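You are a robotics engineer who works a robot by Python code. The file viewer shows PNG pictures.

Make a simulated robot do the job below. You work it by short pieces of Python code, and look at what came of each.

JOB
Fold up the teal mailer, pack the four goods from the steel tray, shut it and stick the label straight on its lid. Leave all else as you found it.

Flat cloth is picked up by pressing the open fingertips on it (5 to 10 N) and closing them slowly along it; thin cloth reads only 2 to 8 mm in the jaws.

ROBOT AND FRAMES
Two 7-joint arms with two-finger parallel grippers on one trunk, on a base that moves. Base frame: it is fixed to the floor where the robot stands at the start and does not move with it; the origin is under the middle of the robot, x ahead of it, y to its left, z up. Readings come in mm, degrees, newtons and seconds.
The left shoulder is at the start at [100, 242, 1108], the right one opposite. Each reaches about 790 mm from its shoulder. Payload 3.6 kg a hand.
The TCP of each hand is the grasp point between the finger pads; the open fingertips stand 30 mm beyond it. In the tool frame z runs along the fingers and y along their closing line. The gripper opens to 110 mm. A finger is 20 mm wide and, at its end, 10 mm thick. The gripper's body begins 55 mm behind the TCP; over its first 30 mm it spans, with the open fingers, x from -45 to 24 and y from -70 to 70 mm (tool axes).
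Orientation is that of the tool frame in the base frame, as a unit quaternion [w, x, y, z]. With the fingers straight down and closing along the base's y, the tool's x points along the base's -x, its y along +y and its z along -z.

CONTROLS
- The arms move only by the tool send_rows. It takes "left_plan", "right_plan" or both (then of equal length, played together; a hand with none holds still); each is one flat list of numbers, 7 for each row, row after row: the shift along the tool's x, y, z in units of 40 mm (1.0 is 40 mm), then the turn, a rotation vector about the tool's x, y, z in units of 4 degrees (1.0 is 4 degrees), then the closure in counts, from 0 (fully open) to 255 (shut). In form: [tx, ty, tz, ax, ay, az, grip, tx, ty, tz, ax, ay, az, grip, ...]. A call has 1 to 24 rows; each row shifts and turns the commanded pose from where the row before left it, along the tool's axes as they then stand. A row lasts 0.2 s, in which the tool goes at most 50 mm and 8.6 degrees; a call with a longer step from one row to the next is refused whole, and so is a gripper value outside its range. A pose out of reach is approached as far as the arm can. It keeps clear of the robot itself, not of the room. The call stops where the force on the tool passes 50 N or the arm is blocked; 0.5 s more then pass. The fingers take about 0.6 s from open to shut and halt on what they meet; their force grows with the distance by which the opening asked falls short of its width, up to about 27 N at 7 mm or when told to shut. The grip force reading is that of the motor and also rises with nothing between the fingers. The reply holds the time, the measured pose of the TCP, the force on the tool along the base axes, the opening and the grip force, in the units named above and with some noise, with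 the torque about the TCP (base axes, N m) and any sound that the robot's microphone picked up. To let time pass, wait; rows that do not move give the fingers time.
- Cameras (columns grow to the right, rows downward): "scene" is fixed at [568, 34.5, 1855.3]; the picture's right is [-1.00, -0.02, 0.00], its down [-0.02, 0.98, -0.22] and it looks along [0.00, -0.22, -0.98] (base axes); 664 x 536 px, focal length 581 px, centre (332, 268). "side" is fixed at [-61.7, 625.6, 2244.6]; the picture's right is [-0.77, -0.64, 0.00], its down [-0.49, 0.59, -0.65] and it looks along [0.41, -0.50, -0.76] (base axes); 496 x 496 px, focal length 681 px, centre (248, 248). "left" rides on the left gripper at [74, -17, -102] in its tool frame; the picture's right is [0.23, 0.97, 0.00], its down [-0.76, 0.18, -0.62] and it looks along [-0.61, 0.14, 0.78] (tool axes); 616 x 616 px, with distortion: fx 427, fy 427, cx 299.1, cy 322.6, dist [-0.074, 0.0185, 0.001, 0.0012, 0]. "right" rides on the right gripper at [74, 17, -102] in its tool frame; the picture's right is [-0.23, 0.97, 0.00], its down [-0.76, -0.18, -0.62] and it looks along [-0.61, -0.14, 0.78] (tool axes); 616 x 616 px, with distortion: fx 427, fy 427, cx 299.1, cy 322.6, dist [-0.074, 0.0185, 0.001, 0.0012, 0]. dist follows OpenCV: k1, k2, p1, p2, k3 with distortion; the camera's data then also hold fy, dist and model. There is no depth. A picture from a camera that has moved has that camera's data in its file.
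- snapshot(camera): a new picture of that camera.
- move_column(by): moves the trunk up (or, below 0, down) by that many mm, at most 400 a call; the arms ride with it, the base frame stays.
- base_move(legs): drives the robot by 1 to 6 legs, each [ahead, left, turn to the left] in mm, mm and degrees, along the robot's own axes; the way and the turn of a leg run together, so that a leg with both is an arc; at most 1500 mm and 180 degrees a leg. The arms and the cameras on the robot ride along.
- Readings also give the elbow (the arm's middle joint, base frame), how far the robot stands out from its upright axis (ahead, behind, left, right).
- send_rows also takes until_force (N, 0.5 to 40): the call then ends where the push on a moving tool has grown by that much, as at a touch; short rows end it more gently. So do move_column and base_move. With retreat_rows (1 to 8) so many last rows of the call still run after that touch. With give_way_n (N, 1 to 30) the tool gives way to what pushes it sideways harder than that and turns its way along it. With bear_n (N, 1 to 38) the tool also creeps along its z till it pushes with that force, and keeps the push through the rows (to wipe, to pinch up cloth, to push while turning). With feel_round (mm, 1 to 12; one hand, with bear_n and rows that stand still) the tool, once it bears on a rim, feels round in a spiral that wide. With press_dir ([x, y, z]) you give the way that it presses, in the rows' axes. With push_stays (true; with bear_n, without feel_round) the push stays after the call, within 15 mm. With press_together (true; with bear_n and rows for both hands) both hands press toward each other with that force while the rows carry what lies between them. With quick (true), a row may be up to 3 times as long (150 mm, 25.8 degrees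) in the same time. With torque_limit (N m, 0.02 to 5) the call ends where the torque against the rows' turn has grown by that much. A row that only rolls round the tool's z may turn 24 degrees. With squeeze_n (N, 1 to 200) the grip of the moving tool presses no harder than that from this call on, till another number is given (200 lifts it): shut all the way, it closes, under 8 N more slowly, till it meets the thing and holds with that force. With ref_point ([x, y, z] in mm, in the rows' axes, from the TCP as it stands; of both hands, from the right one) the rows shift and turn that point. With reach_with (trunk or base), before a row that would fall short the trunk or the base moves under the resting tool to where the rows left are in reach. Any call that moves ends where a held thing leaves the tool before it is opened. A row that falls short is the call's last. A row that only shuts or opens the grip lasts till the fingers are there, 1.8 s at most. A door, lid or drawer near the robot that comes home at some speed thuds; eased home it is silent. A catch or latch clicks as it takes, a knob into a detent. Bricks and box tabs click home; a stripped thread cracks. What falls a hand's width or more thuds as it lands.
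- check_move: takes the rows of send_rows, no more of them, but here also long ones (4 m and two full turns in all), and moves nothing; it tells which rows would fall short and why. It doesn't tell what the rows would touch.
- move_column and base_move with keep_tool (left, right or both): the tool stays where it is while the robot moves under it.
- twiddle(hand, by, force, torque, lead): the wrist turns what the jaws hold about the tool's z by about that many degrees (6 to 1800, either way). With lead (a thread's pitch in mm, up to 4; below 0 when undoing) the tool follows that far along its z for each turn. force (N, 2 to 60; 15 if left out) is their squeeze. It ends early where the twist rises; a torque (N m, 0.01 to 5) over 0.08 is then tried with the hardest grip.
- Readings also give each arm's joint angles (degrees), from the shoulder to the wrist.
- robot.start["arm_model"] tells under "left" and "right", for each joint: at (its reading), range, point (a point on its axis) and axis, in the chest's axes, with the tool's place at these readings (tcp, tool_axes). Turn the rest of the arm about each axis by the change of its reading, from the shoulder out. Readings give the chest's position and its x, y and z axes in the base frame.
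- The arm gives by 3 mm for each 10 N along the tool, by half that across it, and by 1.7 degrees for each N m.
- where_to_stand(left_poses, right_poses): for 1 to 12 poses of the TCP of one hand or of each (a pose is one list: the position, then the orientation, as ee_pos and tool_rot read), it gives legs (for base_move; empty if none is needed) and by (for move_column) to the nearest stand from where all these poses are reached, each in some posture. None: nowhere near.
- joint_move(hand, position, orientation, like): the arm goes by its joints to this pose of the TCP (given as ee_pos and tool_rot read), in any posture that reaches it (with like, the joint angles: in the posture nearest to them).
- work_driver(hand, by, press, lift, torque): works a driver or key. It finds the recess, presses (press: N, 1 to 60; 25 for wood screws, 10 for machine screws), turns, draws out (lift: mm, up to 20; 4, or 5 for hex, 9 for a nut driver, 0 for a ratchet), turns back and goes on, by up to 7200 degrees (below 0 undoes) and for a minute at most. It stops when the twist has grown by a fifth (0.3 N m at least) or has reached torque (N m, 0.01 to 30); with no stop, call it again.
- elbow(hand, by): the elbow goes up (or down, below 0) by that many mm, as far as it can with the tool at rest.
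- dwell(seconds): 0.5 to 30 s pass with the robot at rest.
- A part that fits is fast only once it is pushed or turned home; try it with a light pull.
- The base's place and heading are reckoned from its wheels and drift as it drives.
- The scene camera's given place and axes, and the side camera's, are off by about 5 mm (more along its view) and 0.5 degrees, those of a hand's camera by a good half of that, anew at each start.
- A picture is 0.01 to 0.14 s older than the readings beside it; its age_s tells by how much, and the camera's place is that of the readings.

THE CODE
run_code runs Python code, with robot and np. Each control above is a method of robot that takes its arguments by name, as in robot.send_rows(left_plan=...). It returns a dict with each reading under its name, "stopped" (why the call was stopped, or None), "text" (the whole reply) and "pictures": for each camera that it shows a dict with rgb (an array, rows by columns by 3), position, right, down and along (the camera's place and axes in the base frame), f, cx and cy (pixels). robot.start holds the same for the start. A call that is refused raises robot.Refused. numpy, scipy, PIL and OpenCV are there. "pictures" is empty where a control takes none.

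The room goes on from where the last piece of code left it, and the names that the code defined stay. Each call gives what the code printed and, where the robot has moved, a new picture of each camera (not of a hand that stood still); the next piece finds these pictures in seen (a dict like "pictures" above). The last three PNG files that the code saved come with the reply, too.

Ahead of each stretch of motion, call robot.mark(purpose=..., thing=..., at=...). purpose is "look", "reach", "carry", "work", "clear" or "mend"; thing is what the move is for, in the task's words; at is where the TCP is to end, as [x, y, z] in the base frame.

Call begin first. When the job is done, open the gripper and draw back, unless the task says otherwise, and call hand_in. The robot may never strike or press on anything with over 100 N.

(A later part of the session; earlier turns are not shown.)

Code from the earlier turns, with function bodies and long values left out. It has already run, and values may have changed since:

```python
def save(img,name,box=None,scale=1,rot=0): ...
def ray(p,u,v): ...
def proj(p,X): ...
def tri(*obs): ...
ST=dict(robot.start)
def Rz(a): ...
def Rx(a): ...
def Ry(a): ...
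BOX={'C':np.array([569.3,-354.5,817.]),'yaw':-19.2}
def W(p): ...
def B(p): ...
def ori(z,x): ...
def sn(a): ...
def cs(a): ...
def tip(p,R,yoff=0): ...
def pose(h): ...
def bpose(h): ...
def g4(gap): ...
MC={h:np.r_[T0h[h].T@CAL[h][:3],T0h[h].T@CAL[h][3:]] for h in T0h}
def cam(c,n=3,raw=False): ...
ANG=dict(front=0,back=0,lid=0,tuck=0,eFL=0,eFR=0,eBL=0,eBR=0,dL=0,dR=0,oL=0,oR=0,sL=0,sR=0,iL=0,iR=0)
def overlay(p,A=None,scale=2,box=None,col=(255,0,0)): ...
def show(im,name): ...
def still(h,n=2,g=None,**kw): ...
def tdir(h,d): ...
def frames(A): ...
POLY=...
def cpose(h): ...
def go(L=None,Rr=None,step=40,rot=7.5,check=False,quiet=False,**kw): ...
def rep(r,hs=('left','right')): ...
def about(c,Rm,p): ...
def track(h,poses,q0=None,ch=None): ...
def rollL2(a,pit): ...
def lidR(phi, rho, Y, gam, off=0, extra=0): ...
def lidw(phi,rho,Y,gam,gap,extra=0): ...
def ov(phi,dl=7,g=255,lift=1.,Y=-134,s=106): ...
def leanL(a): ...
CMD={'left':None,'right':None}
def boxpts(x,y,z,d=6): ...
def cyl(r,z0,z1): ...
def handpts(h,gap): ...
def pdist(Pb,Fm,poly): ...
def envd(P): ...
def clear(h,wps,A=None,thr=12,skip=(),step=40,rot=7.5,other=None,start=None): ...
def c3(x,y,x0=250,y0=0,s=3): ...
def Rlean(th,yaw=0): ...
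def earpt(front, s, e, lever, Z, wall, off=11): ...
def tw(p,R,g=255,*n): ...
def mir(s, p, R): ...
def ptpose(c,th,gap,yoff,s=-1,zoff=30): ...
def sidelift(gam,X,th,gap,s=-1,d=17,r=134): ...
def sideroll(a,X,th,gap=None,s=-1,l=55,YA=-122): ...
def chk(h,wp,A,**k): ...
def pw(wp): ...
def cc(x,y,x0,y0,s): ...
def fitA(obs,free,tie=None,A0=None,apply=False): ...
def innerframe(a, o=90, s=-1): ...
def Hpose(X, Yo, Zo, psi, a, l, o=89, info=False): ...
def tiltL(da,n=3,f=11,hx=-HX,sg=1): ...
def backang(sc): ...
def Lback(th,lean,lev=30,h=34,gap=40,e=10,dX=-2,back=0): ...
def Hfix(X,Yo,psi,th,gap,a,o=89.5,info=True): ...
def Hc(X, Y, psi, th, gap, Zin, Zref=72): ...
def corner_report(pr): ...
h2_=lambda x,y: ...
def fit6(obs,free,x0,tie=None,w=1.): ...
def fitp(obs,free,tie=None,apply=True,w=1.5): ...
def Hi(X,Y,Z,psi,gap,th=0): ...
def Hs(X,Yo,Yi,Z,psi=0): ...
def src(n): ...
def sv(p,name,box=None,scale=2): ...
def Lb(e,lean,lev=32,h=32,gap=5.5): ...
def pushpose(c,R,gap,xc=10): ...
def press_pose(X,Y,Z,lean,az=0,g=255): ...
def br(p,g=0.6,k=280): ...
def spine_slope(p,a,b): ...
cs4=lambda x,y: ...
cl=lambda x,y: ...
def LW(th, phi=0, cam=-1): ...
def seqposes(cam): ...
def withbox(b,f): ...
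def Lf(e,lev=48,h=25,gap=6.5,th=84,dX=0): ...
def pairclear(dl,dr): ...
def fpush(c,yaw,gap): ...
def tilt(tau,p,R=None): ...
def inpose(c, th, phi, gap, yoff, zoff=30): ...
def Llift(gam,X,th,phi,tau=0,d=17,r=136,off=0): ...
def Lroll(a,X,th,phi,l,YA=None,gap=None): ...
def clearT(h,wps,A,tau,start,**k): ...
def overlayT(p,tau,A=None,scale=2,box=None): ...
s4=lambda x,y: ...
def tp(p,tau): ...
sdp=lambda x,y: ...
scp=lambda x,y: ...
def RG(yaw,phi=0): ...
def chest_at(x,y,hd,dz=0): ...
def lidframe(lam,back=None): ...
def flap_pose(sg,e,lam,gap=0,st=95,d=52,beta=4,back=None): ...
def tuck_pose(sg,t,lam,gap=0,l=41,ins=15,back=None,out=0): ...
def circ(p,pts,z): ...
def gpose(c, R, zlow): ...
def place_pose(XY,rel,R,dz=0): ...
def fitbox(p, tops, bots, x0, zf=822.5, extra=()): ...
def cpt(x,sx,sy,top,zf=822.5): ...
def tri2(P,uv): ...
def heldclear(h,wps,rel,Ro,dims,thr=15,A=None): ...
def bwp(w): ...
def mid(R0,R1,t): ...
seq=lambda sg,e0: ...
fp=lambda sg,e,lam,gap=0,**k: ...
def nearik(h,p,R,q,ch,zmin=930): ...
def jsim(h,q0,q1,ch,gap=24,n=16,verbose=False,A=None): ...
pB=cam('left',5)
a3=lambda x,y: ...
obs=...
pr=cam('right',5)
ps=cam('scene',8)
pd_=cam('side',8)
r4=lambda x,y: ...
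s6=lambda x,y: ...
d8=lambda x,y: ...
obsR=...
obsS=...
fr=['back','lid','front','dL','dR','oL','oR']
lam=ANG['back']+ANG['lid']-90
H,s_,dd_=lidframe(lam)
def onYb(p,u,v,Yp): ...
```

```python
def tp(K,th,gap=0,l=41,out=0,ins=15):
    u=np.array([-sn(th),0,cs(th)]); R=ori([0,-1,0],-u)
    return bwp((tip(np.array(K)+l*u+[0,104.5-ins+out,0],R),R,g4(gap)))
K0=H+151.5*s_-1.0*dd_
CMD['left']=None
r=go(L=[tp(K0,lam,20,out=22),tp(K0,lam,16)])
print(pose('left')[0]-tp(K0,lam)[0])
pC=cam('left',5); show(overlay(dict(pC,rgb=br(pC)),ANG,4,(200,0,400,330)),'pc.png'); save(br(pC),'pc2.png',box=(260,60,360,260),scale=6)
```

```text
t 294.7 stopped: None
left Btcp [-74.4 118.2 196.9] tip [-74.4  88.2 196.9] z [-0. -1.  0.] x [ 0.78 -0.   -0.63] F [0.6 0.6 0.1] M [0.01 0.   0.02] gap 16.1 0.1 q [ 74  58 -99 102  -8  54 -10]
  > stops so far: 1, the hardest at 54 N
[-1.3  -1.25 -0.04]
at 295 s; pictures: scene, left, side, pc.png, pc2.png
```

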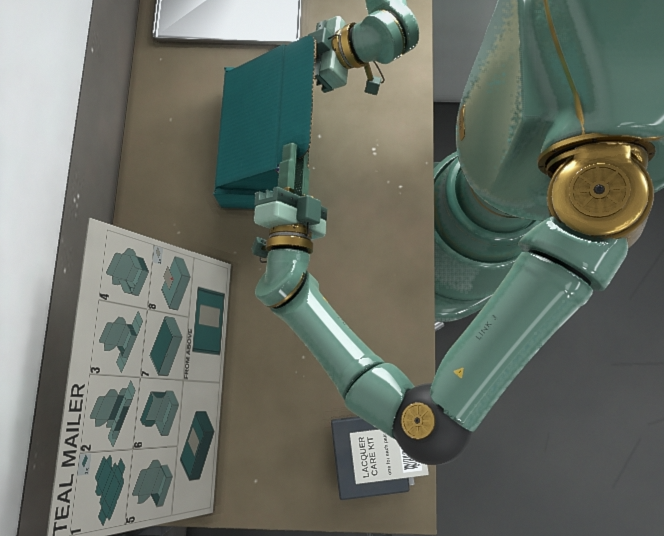

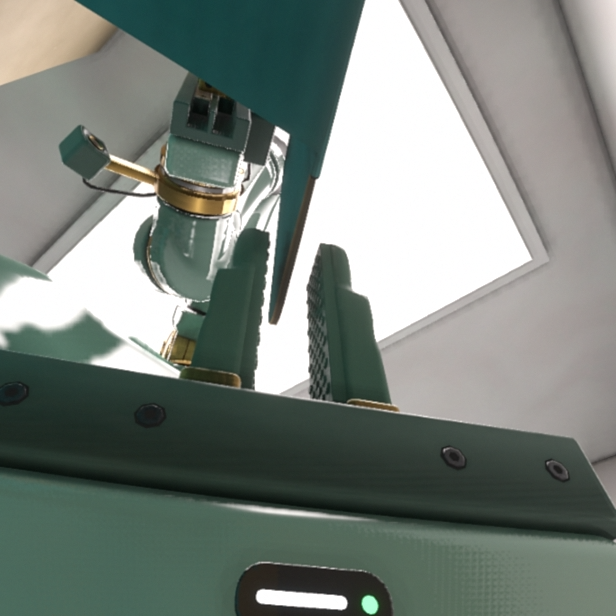

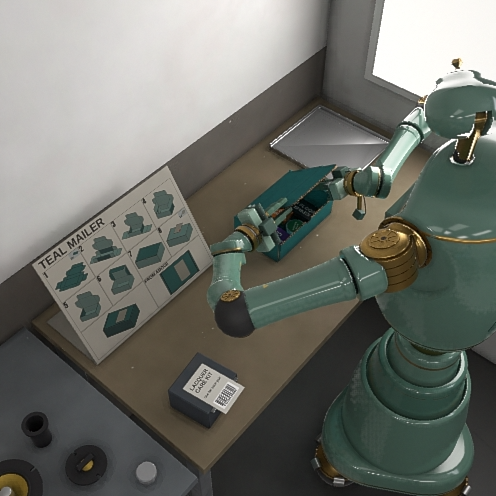

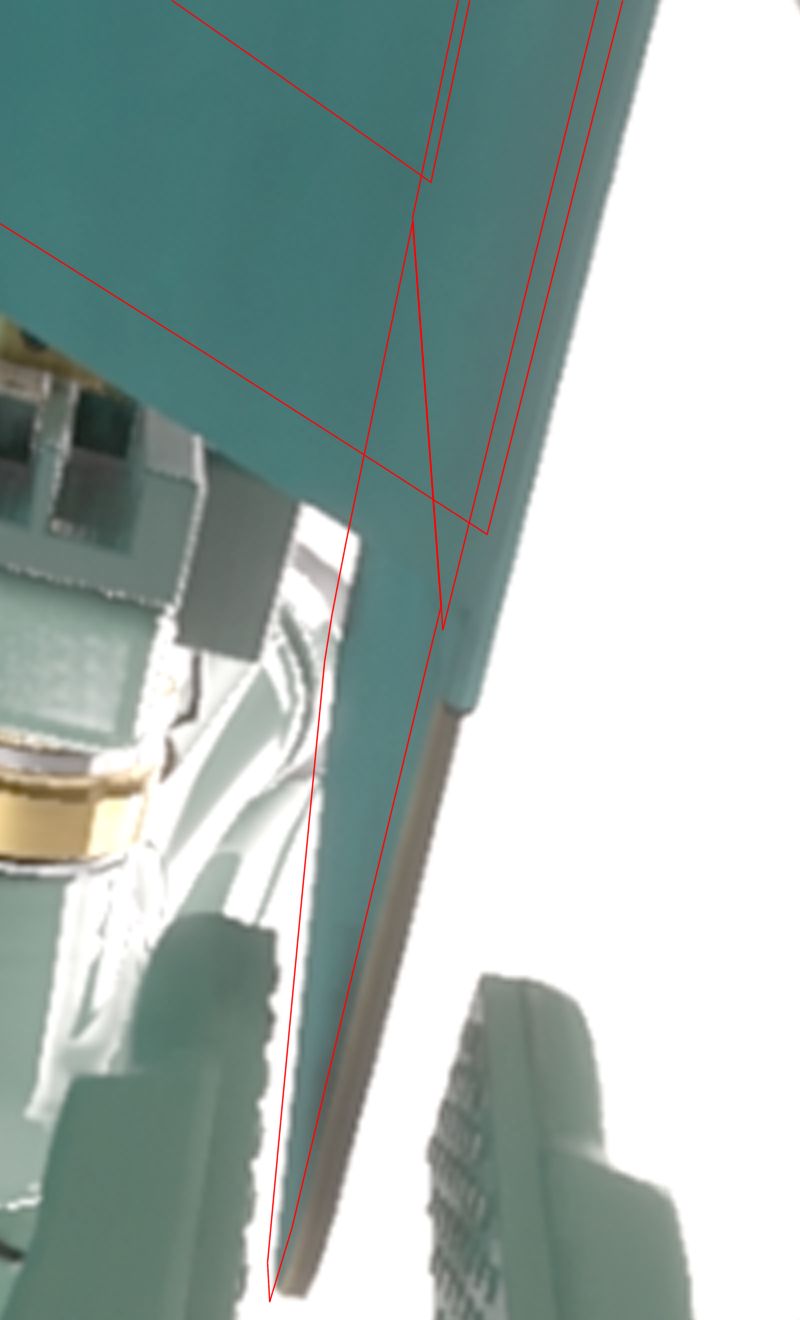

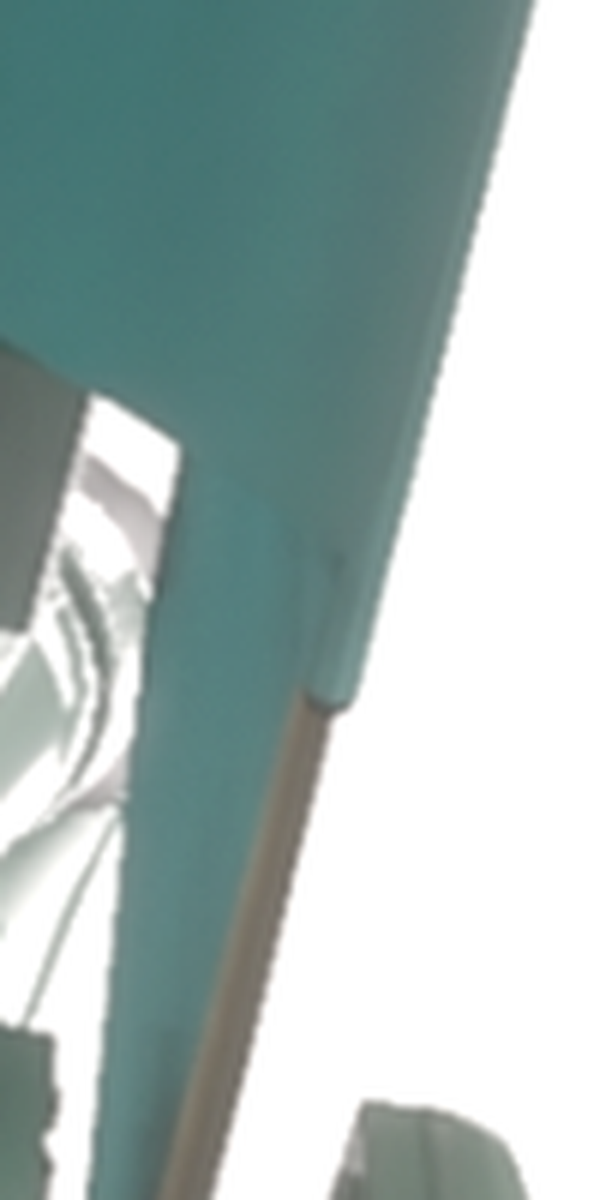

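```python
for nm,b,c in (('lid end',(270,297),(330,712)),('flap root',(281,178),(341,553)),('tuck root in',(252,287),(302,690))):
    X,e=tri((pB,*cc(*b,270,80,6)),(pC,*cc(*c,260,60,6))); q=B(X); print(nm,q.round(1),e,'s %.1f d %.1f'%((q-H)@s_,(q-H)@dd_))
    for Yp in (106,110,114):
        q=onYb(pC,*cc(*c,260,60,6),Yp); print('    Y',Yp,'s %.1f d %.1f'%((q-H)@s_,(q-H)@dd_))
X,e=tri((pB,*cc(70,1052,270,80,6)),(pC,*cc(292,1297,200,0,4))); q=B(X); print('tip',q.round(1),e,'s %.1f d %.1f'%((q-H)@s_,(q-H)@dd_))
p,R=bpose('left'); print('tcp s %.1f d %.1f'%((p-H)@s_,(p-H)@dd_))
# fingertip corners as the camera sees them
for sgn in (1,-1):
    print(proj(pC,pose('left')[0]+pose('left')[1]@[10,sgn*ST['left_finger_gap']/2,30])[0], end=' ')
print(cc(277,930,200,0,4),cc(482,975,200,0,4))
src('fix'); print(MC)
```

```text
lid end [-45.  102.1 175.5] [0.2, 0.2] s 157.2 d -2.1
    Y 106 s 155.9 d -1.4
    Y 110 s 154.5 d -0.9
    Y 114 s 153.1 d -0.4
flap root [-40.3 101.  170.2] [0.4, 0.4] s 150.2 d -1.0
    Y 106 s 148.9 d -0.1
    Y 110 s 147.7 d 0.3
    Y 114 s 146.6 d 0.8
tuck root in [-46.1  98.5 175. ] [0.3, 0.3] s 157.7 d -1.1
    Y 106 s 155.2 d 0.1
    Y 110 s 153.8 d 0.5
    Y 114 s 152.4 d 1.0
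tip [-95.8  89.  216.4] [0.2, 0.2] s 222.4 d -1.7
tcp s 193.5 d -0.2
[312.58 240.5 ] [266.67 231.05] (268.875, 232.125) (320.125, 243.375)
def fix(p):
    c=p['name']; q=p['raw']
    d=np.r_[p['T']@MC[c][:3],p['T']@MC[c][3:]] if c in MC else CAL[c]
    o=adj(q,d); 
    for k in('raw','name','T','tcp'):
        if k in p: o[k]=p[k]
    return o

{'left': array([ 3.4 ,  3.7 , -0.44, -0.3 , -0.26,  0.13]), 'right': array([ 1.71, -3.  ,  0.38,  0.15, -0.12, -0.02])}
at 295 s; pictures: none, as the robot has not moved
```

```python
K0=H+153.5*s_+0.3*dd_
CMD['left']=None
r=go(L=[tp(K0,lam,9,l=42)+(1,),tp(K0,lam,0,l=42)+(2,)]); rep(r,('right',))
p,R=bpose('left'); print('tcp s %.1f d %.1f'%((p-H)@s_,(p-H)@dd_))
pb,Rb=bpose('right'); Yv=np.array([0,1.,0])
def spineR(X,lean=18,dz=0,Yin=-115.5,gap=0):
    R=Rx(lean)@RG(90,0); e=np.array([X,Yin,77+(121.5+Yin)*np.tan(np.radians(lean))+dz]); return (e-R@np.array([-10,0,30]),R,g4(gap))
sp=spineR(-50); print(sp[0],sp[1].round(2))
wr1=[(pb-3*Yv,Rb,g4(24),2),(pb-6*Yv+22*s_,Rb,g4(26)),(pb-14*Yv+42*s_,Rz(5)@Rb,g4(26))]
Rm=Rz(8)@Rb
wr2=[((-84,-165,150),mid(Rm,sp[1],.22),g4(18)),((-70,-185,152),mid(Rm,sp[1],.6),g4(6)),spineR(-50,dz=18,Yin=-119)]
A=dict(ANG,dR=89)
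clear('right',[bwp(w) for w in wr1+wr2+[sp]],A,thr=16,step=10,rot=3,other=True)
track('right',[(str(i),w[0],w[1]) for i,w in enumerate(wr1+wr2+[sp])])
go(Rr=[bwp(w) for w in wr1+wr2],check=True)
```

```text
t 295.5 stopped: None
left Btcp [-75.  120.5 196.1] tip [-75.1  90.5 196.2] z [-0. -1.  0.] x [ 0.77 -0.   -0.64] F [ 0.  -0.3  1.4] M [-0.01 -0.11  0.04] gap 2.1 27.0 q [ 74  58 -99 102  -8  55 -10]
  > stops so far: 1, the hardest at 54 N
t 295.5 stopped: None
right Btcp [ -55.9 -100.3  112.7] tip [ -31.2 -100.5   95.6] z [ 0.82 -0.01 -0.57] x [-0.57  0.12 -0.82] F [-0.8  0.1  1. ] M [-0.    0.03  0.1 ] gap 2.2 27.6 q [  68   32 -101  127   40 -117  145]
  > stops so far: 1, the hardest at 54 N
tcp s 193.5 d 0.9
[ -50.   -134.28  104.39] [[-0.   -1.    0.  ]
 [-0.95  0.    0.31]
 [-0.31  0.   -0.95]]
right 43 rows; near: {'f+:dR': (6.4, 42), 'f-:eFR': (5.1, 43), 'f-:dR': (0.0, 1), 'f-:oR': (1.8, 43), 'f-:sR': (0.7, 43), 'f-:iR': (2.8, 43), 'body:tuck': (5.5, 43), 'f+:eFR': (5.2, 43), 'f+:oR': (1.8, 43), 'f+:sR': (0.7, 43), 'f+:iR': (2.8, 43), 'body:lid': (5.9, 43), 'body:dR': (9.8, 43)}
0 jump 1 m26 [  70   32 -102  127   40 -116  146] elbow [ 506. -814. 1090.]
1 jump 6 m22 [  70   32 -102  131   44 -122  150] elbow [ 506. -816. 1093.]
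2 jump 5 m24 [  74   36 -106  137   42 -118  147] elbow [ 504. -835. 1113.]
3 jump 43 m30 [  90   56 -115  141   33  -75  108] elbow [ 451. -917. 1188.]
4 jump 71 m29 [ 104   61 -118  129   72  -48   36] elbow [ 431. -933. 1230.]
5 jump 45 m36 [  97   42 -109  108  111  -65  -10] elbow [ 509. -862. 1215.]
6 jump 3 m37 [  94   41 -108  106  108  -65  -10] elbow [ 510. -858. 1201.]
19 rows: every row is in reach
at 296 s; pictures: scene, left, side
```

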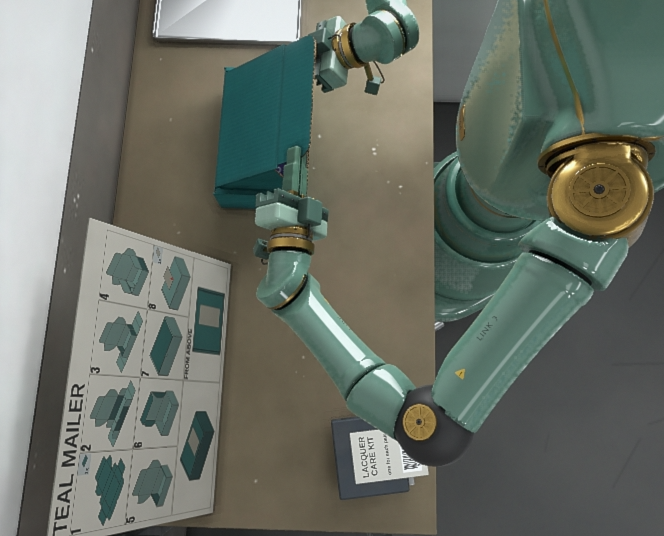

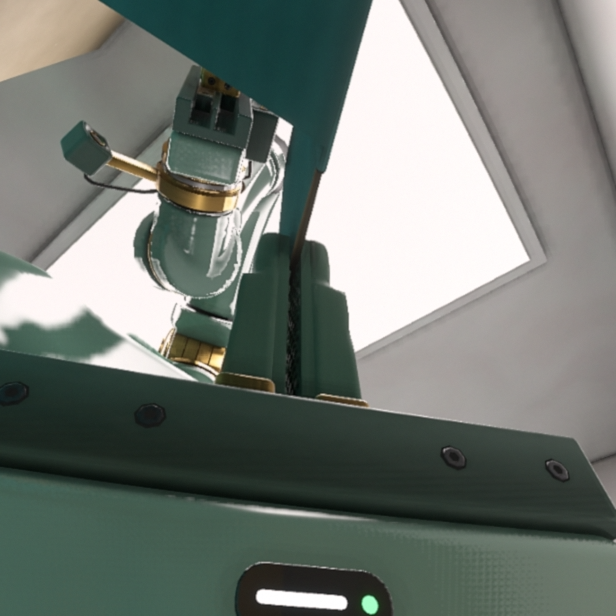

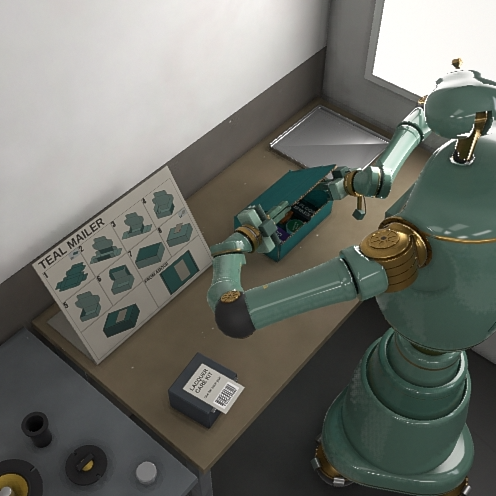

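```python
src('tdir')
def spine2(X,Y,dz=0,el=40,yaw=4,gap=0):
    R=Rz(yaw)@Ry(-(90-el))@RG(0,0); return (np.array([X,Y,77+dz])-R@np.array([10,0,30]),R,g4(gap))
sp=spine2(-65,-124.5); print(sp[0].round(1),sp[1].round(2))
wr1=[(pb-3*Yv,Rb,g4(24),2),(pb-6*Yv+22*s_,Rb,g4(26)),(pb-10*Yv+41*s_,mid(Rb,sp[1],.3),g4(26))]
wr2=[(pb-24*Yv+40*s_+[0,0,-10],mid(Rb,sp[1],.7),g4(12),2),spine2(-66,-125,dz=14)]
clear('right',[bwp(w) for w in wr1+wr2+[sp]],A,thr=16,step=10,rot=3,other=True)
track('right',[(str(i),w[0],w[1]) for i,w in enumerate(wr1+wr2+[sp])])
go(Rr=[bwp(w) for w in wr1+wr2],check=True)
for t in (15,30,45,60,75,97):
    Pb=np.vstack(list(handpts('right',0).values()))@sp[1].T+sp[0]; print(t,round(pdist(Pb,frames(dict(ANG,tuck=t))['tuck'],POLY['tuck']),1),end='; ')
```

```text
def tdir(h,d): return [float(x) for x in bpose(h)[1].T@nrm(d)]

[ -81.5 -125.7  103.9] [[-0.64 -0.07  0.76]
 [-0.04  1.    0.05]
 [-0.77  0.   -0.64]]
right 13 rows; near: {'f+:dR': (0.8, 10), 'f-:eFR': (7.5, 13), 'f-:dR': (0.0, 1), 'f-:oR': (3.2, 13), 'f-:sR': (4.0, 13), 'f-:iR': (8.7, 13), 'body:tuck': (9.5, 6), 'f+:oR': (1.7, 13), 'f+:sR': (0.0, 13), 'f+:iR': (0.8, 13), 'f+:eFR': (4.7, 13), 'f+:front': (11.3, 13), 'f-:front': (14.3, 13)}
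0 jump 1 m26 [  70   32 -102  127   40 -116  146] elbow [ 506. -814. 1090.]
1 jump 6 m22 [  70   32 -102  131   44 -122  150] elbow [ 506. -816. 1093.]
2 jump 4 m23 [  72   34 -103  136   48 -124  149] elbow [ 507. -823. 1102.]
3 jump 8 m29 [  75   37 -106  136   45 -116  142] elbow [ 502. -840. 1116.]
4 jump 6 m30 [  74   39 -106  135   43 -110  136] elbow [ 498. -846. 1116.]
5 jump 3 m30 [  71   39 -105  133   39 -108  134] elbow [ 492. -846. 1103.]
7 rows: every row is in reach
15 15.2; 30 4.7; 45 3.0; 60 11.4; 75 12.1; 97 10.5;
at 296 s; pictures: scene, side
```

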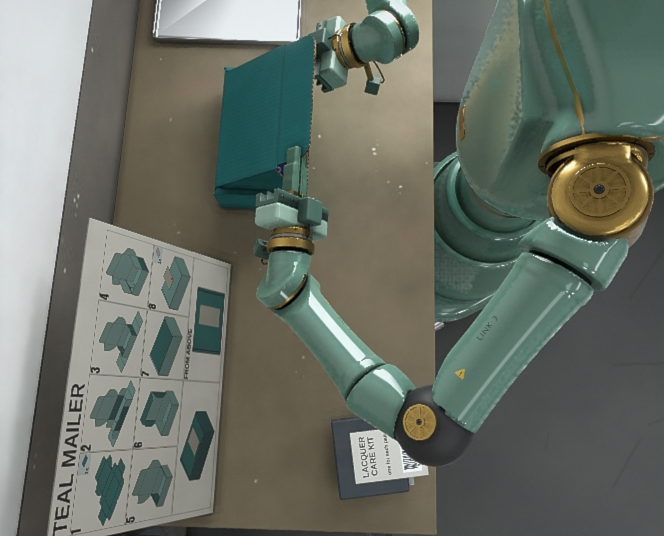

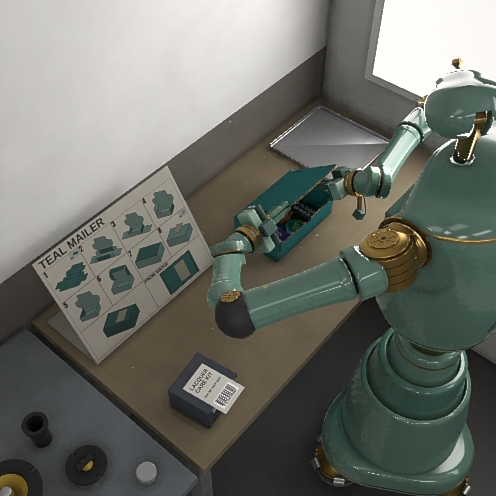

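```python
for el,yaw in ((34,8),(30,8),(30,12),(26,8)):
    sp=spine2(-66,-124.5,el=el,yaw=yaw)
    Pb=np.vstack(list(handpts('right',0).values()))@sp[1].T+sp[0]
    print(el,yaw,[round(float(pdist(Pb,frames(dict(ANG,tuck=t))['tuck'],POLY['tuck'])),1) for t in (15,30,40,50,60,75,97)],Pb[:,2].min().round(0),end=' '); track('right',[('',sp[0],sp[1])])
el,yaw=31,9
sp=spine2(-66,-124.5,el=el,yaw=yaw)
wr1=[(pb-3*Yv,Rb,g4(24),2),(pb-6*Yv+22*s_,Rb,g4(26)),(pb-9*Yv+43*s_,mid(Rb,sp[1],.3),g4(26))]
wr2=[(pb-27*Yv+44*s_+[0,0,-6],mid(Rb,sp[1],.7),g4(10),2),spine2(-67,-125.5,dz=12,el=el,yaw=yaw)]
clear('right',[bwp(w) for w in wr1+wr2+[sp]],A,thr=16,step=10,rot=3,other=True)
track('right',[(str(i),w[0],w[1]) for i,w in enumerate(wr1+wr2+[sp])])
```

```text
34 8 [26.7, 14.0, 13.2, 14.2, 18.1, 17.1, 12.9] 71.0  jump 12 m30 [  73   40 -112  134   27 -105  135] elbow [ 490. -852. 1109.]
30 8 [32.9, 20.0, 17.8, 20.0, 22.0, 19.4, 14.1] 60.0  jump 17 m30 [  73   39 -116  133   22 -107  139] elbow [ 491. -849. 1106.]
30 12 [34.8, 22.9, 20.9, 23.1, 25.1, 21.1, 15.2] 60.0  jump 21 m26 [  77   40 -120  134   18 -100  138] elbow [ 494. -855. 1123.]
26 8 [39.7, 26.7, 23.4, 25.2, 26.6, 21.8, 15.5] 50.0  jump 22 m28 [  73   38 -119  132   17 -109  143] elbow [ 492. -845. 1103.]
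right 15 rows; near: {'f+:dR': (1.4, 14), 'f-:eFR': (7.6, 15), 'f-:dR': (0.0, 1), 'f-:oR': (3.2, 15), 'f-:sR': (4.0, 15), 'f-:iR': (8.7, 15), 'body:tuck': (9.6, 5), 'f+:oR': (1.7, 15), 'f+:sR': (0.0, 15), 'f+:iR': (0.8, 15), 'f+:front': (8.7, 15), 'f+:eFR': (4.7, 15), 'f-:front': (13.1, 15)}
0 jump 1 m26 [  70   32 -102  127   40 -116  146] elbow [ 506. -814. 1090.]
1 jump 6 m22 [  70   32 -102  131   44 -122  150] elbow [ 506. -816. 1093.]
2 jump 5 m25 [  70   34 -102  136   42 -124  146] elbow [ 499. -826. 1092.]
3 jump 10 m30 [  74   40 -109  138   33 -113  140] elbow [ 493. -851. 1114.]
4 jump 8 m30 [  77   40 -117  135   25 -106  139] elbow [ 496. -852. 1122.]
5 jump 2 m30 [  74   39 -116  133   22 -105  138] elbow [ 491. -851. 1111.]
at 296 s; pictures: none, as the robot has not moved
```

```python
el,yaw=32,8
sp=spine2(-68,-125.5,el=el,yaw=yaw)
wr2=[(pb-27*Yv+45*s_+[0,0,-6],mid(Rb,sp[1],.7),g4(10),2),spine2(-70,-127,dz=11,el=el,yaw=yaw)]
robot.mark(purpose='clear',thing='right dust flap',at=[float(v) for v in W(wr1[-1][0])])
r=go(Rr=[bwp(w) for w in wr1],quiet=True); print(r['stopped'],ST['right_force'],ST['left_force'])
robot.mark(purpose='reach',thing="mailer's right wall, to steady it",at=[float(v) for v in W(sp[0])])
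r=go(Rr=[bwp(w) for w in wr2]); rep(r,('left',)); print(ST['right_elbow'])
ANG['dR']=88
pr=cam('right',5); show(overlay(dict(pr,rgb=br(pr)),ANG,3.5,(170,80,450,380)),'pr.png')
p,R=bpose('right'); print(p+R@[10,0,30])
```

```text
None [0.8, -0.5, 0.8] [0.0, -0.5, 1.4]
t 298.3 stopped: None
right Btcp [ -87.8 -128.1  112.7] tip [ -62.6 -124.6   96.9] z [ 0.84  0.12 -0.53] x [-0.52 -0.08 -0.85] F [ 0.3  0.6 -0.9] M [0.01 0.01 0.  ] gap 0.0 20.7 q [  73   40 -112  135   26 -107  136]
  > stops so far: 1, the hardest at 54 N
t 298.3 stopped: None
left Btcp [-74.9 120.5 196.3] tip [-75.   90.5 196.3] z [-0. -1.  0.] x [ 0.77 -0.   -0.63] F [ 0.5 -0.1  2.7] M [-0.22 -0.04 -0.03] gap 1.8 27.2 q [  74   58 -100  102   -8   55  -10]
  > stops so far: 1, the hardest at 54 N
[487.6, -853.6, 1108.1]
[ -67.82 -125.36   88.38]
at 298 s; pictures: scene, right, side, pr.png
```

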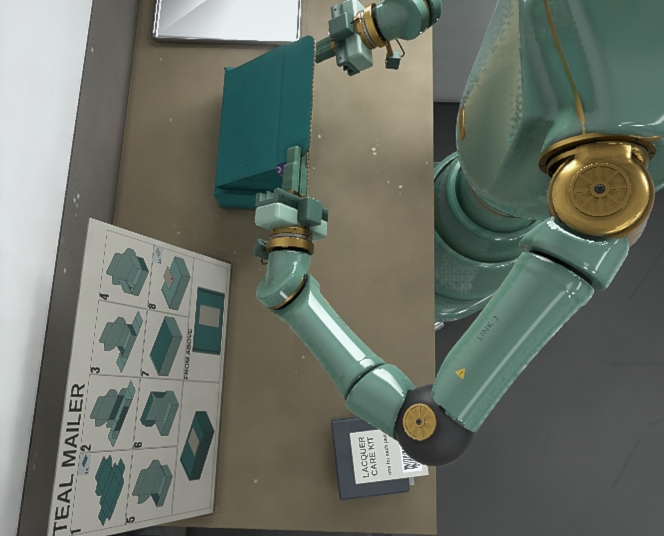

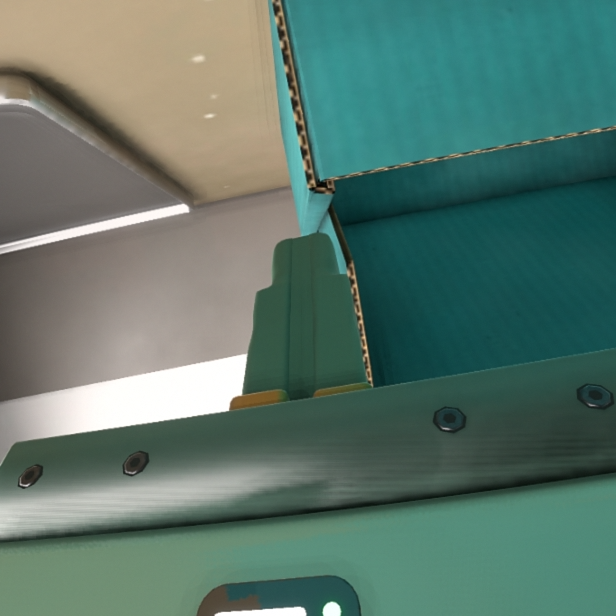

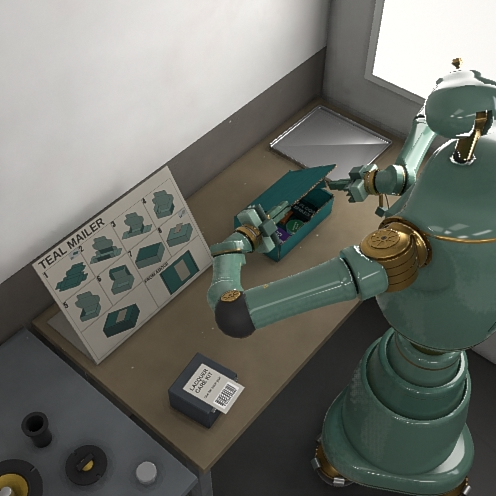

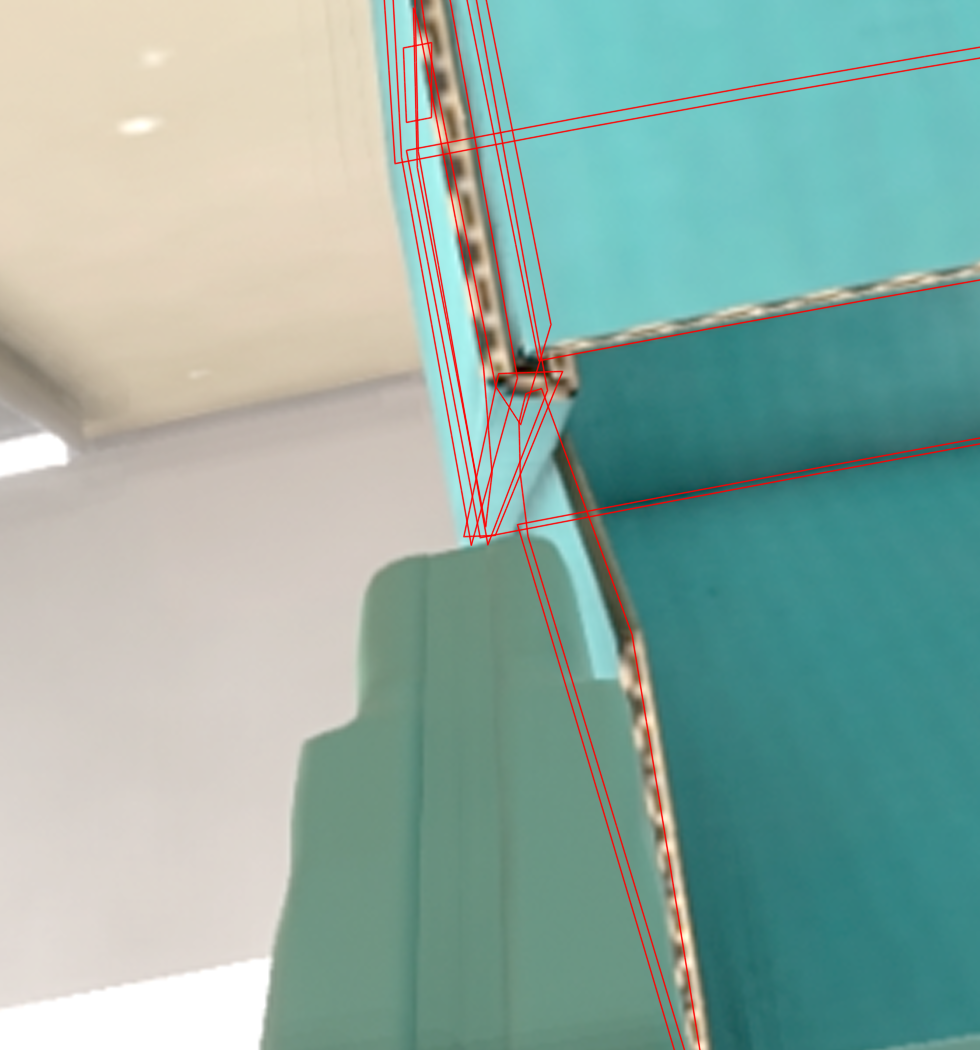

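```python
CMD['right']=None
sp=spine2(-69.5,-123.2,el=el,yaw=yaw)
robot.mark(purpose='work',thing="mailer's right wall, to steady it",at=[float(v) for v in W(sp[0])])
r=go(Rr=[bwp(spine2(-69.5,-123.2,dz=4,el=el,yaw=yaw)),bwp(spine2(-69.5,-123.2,dz=-4,el=el,yaw=yaw))],until_force=4)
p,R=bpose('right'); print(p+R@[10,0,30])
pr=cam('right',5); save(br(pr),'pr.png',box=(170,80,450,380),scale=3.5)
```

```text
t 299.6 stopped: stopped in row 2 (right hand): the force on the tool changed by as much as was asked; the commanded pose now lies on the row's line, as far along as the tool got
right Btcp [ -88.6 -127.7  100.2] tip [ -63.3 -124.2   84.4] z [ 0.84  0.12 -0.53] x [-0.52 -0.07 -0.85] F [-0.1 -0.6  0.9] M [ 0.03 -0.03 -0.05] gap 0.0 20.4 q [  71   40 -112  134   24 -107  136]
  > stops so far: 1, the hardest at 54 N
[ -68.53 -124.92   75.88]
at 300 s; pictures: scene, right, side, pr.png
```

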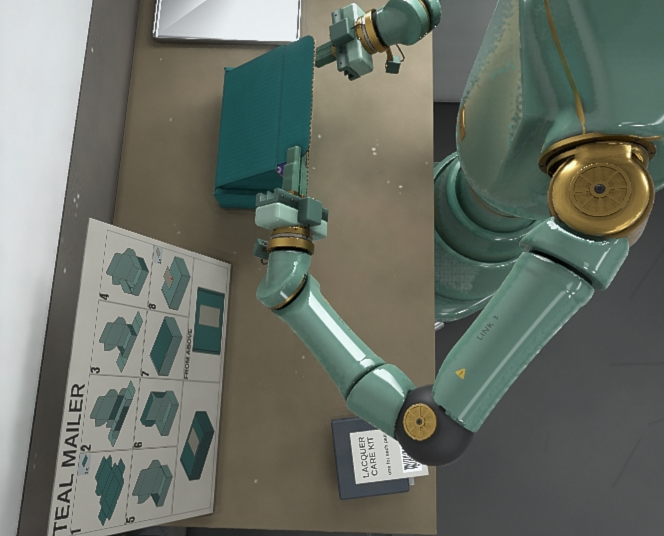

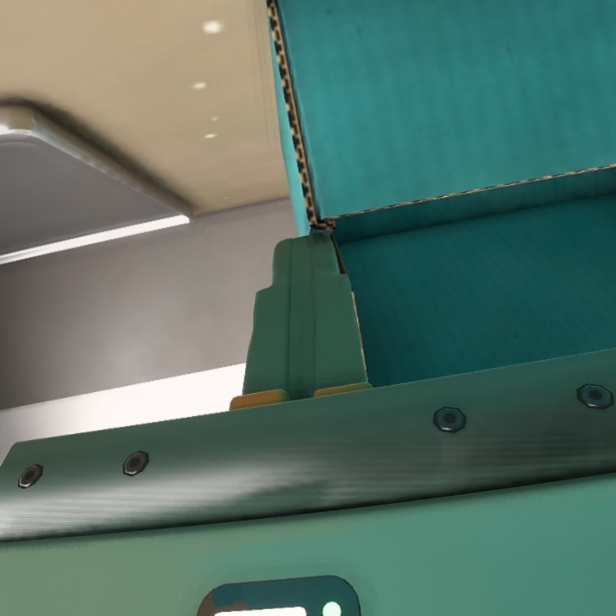

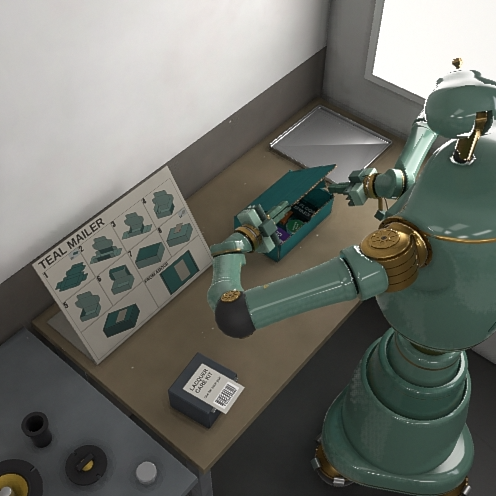

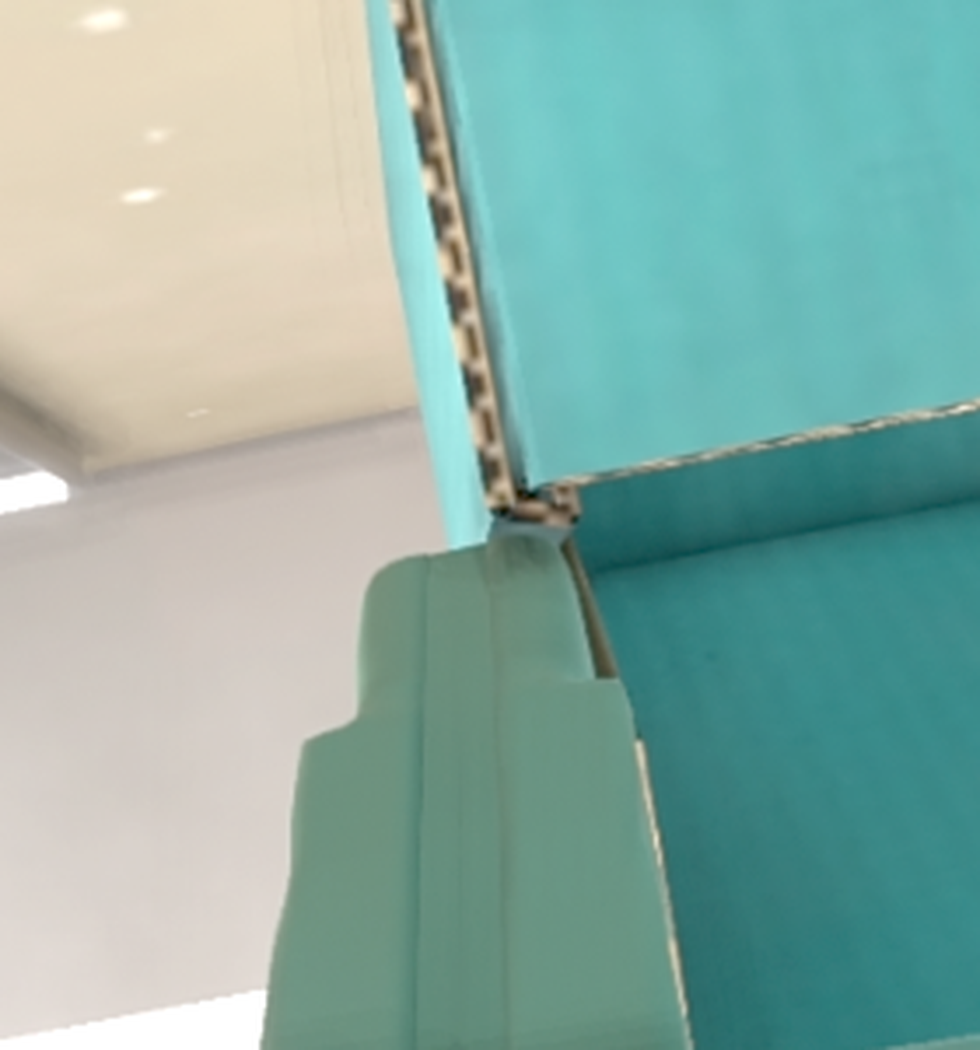

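```python
r=still('right',2,bear_n=10,press_dir=tdir('right',[0,0,-1]),push_stays=True); CMD['right']=None
p0,R0=cpose('left'); p0b=B(p0); R0b=Rz(-BOX['yaw'])@R0; print(p0b,bpose('left')[0])
def tk(t,dl=0,dx=0,g=255):
    # roll the tuck by t about its crease, close the lid by dl about its hinge, shift by dx
    p=about(K0,Ry(-t),p0b); p=about(H,Ry(-dl),p)+[dx,0,0]
    return bwp((p,Ry(-t-dl)@R0b,g))
wl=[tk(t,0,4*min(1,t/70)) for t in np.linspace(0,94,14)[1:]]
clear('left',wl,dict(ANG),thr=15,skip=('tuck',),other=True)
go(L=wl,check=True)
```

```text
t 300.3 stopped: None
right Btcp [ -89.3 -126.2   99.9] tip [ -63.9 -122.7   84.3] z [ 0.85  0.12 -0.52] x [-0.52 -0.07 -0.85] F [-0.1 -1.7  7. ] M [ 0.06 -0.08 -0.01] gap 0.0 20.1 q [  71   40 -113  133   23 -106  136]
  > stops so far: 1, the hardest at 54 N
[-76.22 119.5  197.83] [-74.89 120.62 196.3 ]
left 13 rows; near: {'f-:dL': (2.0, 13), 'f+:dL': (14.2, 13)}
13 rows: every row is in reach
at 300 s; pictures: scene, side
```

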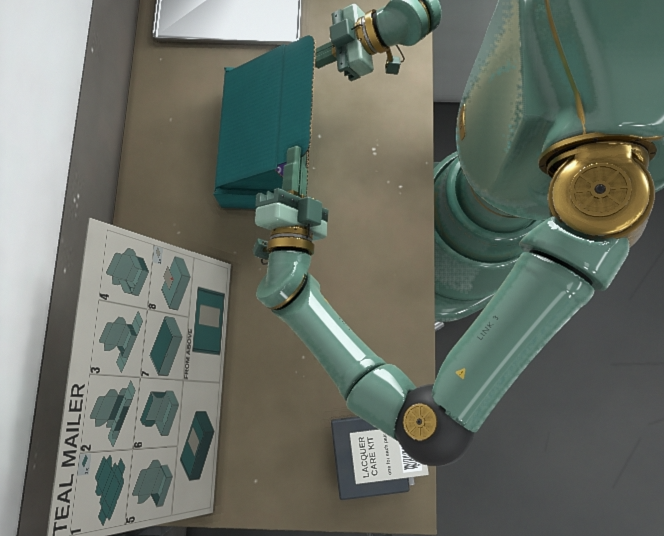

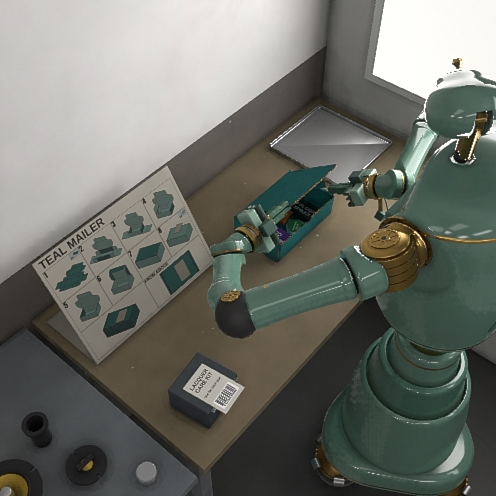

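```python
print([l for l in r['text'].split('\n') if 'press' in l or 'mean' in l])
p0b=(p0b+bpose('left')[0])/2
ts=np.linspace(0,94,14)[1:]; wl=[tk(t,0,4*min(1,t/70)) for t in ts]
robot.mark(purpose='work',thing="tuck flap of the mailer's lid",at=[float(v) for v in wl[-1][0]])
r=go(L=wl[:7]); rep(r,('right',)); print(pose('left')[0]-wl[6][0],[l for l in r['text'].split('\n') if 'press' in l])
if not r['stopped'] and np.linalg.norm(ST['left_force'])<8 and ST['left_finger_gap']<4.5:
    r=go(L=wl[7:]); rep(r,('right',)); print(pose('left')[0]-wl[-1][0])
pl=cam('left',5); pr=cam('right',5); ps=cam('scene',8)
A=dict(ANG,tuck=94,back=87,lid=ANG['lid']+3)
show(overlay(dict(pl,rgb=br(pl)),A,2),'pl.png'); show(overlay(dict(pr,rgb=br(pr)),A,2),'pr.png'); show(overlay(dict(ps,rgb=br(ps)),A,5,(205,25,345,220)),'scene.png')
```

```text
['left_mean force: [0.08, -0.15, 0.76]', 'right_mean force: [-1.41, -0.21, 4.98]', 'right_still pressing with: 10']
t 302.1 stopped: None
left Btcp [-79.9 121.  160. ] tip [-80.3  91.  160. ] z [-0.01 -1.    0.  ] x [ 0.98 -0.01  0.19] F [-2.3 -0.7  2.1] M [-0.    0.18 -0.32] gap 1.8 27.1 q [ 60  56 -86  98 -19  58 -57]
  > stops so far: 1, the hardest at 54 N
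t 302.1 stopped: None
right Btcp [ -88.2 -124.6  100. ] tip [ -62.8 -121.1   84.5] z [ 0.85  0.12 -0.52] x [-0.51 -0.07 -0.86] F [-0.2 -0.1  9.2] M [ 0.08 -0.18 -0.01] gap 0.0 19.9 q [  70   39 -113  133   23 -106  137]
  > stops so far: 1, the hardest at 54 N
[ 1.05  0.97 -3.  ] ['right_still pressing with: 10']
t 303.7 stopped: None
left Btcp [-62.6 121.8 134.7] tip [-62.9  91.8 134.6] z [-0.01 -1.   -0.  ] x [ 0.58 -0.01  0.81] F [-1.   0.2  1.3] M [ 0.17  0.13 -0.24] gap 1.8 26.7 q [ 52  51 -76  90 -28  62 -98]
  > stops so far: 1, the hardest at 54 N
t 303.7 stopped: None
right Btcp [ -88.1 -124.6  100. ] tip [ -62.7 -121.    84.5] z [ 0.85  0.12 -0.52] x [-0.51 -0.07 -0.86] F [0.3 0.3 8.9] M [ 0.1  -0.15  0.01] gap 0.0 20.0 q [  71   40 -113  133   23 -106  137]
  > stops so far: 1, the hardest at 54 N
[ 0.58  1.73 -2.98]
at 304 s; pictures: scene, left, side, pl.png, pr.png, scene.png
```

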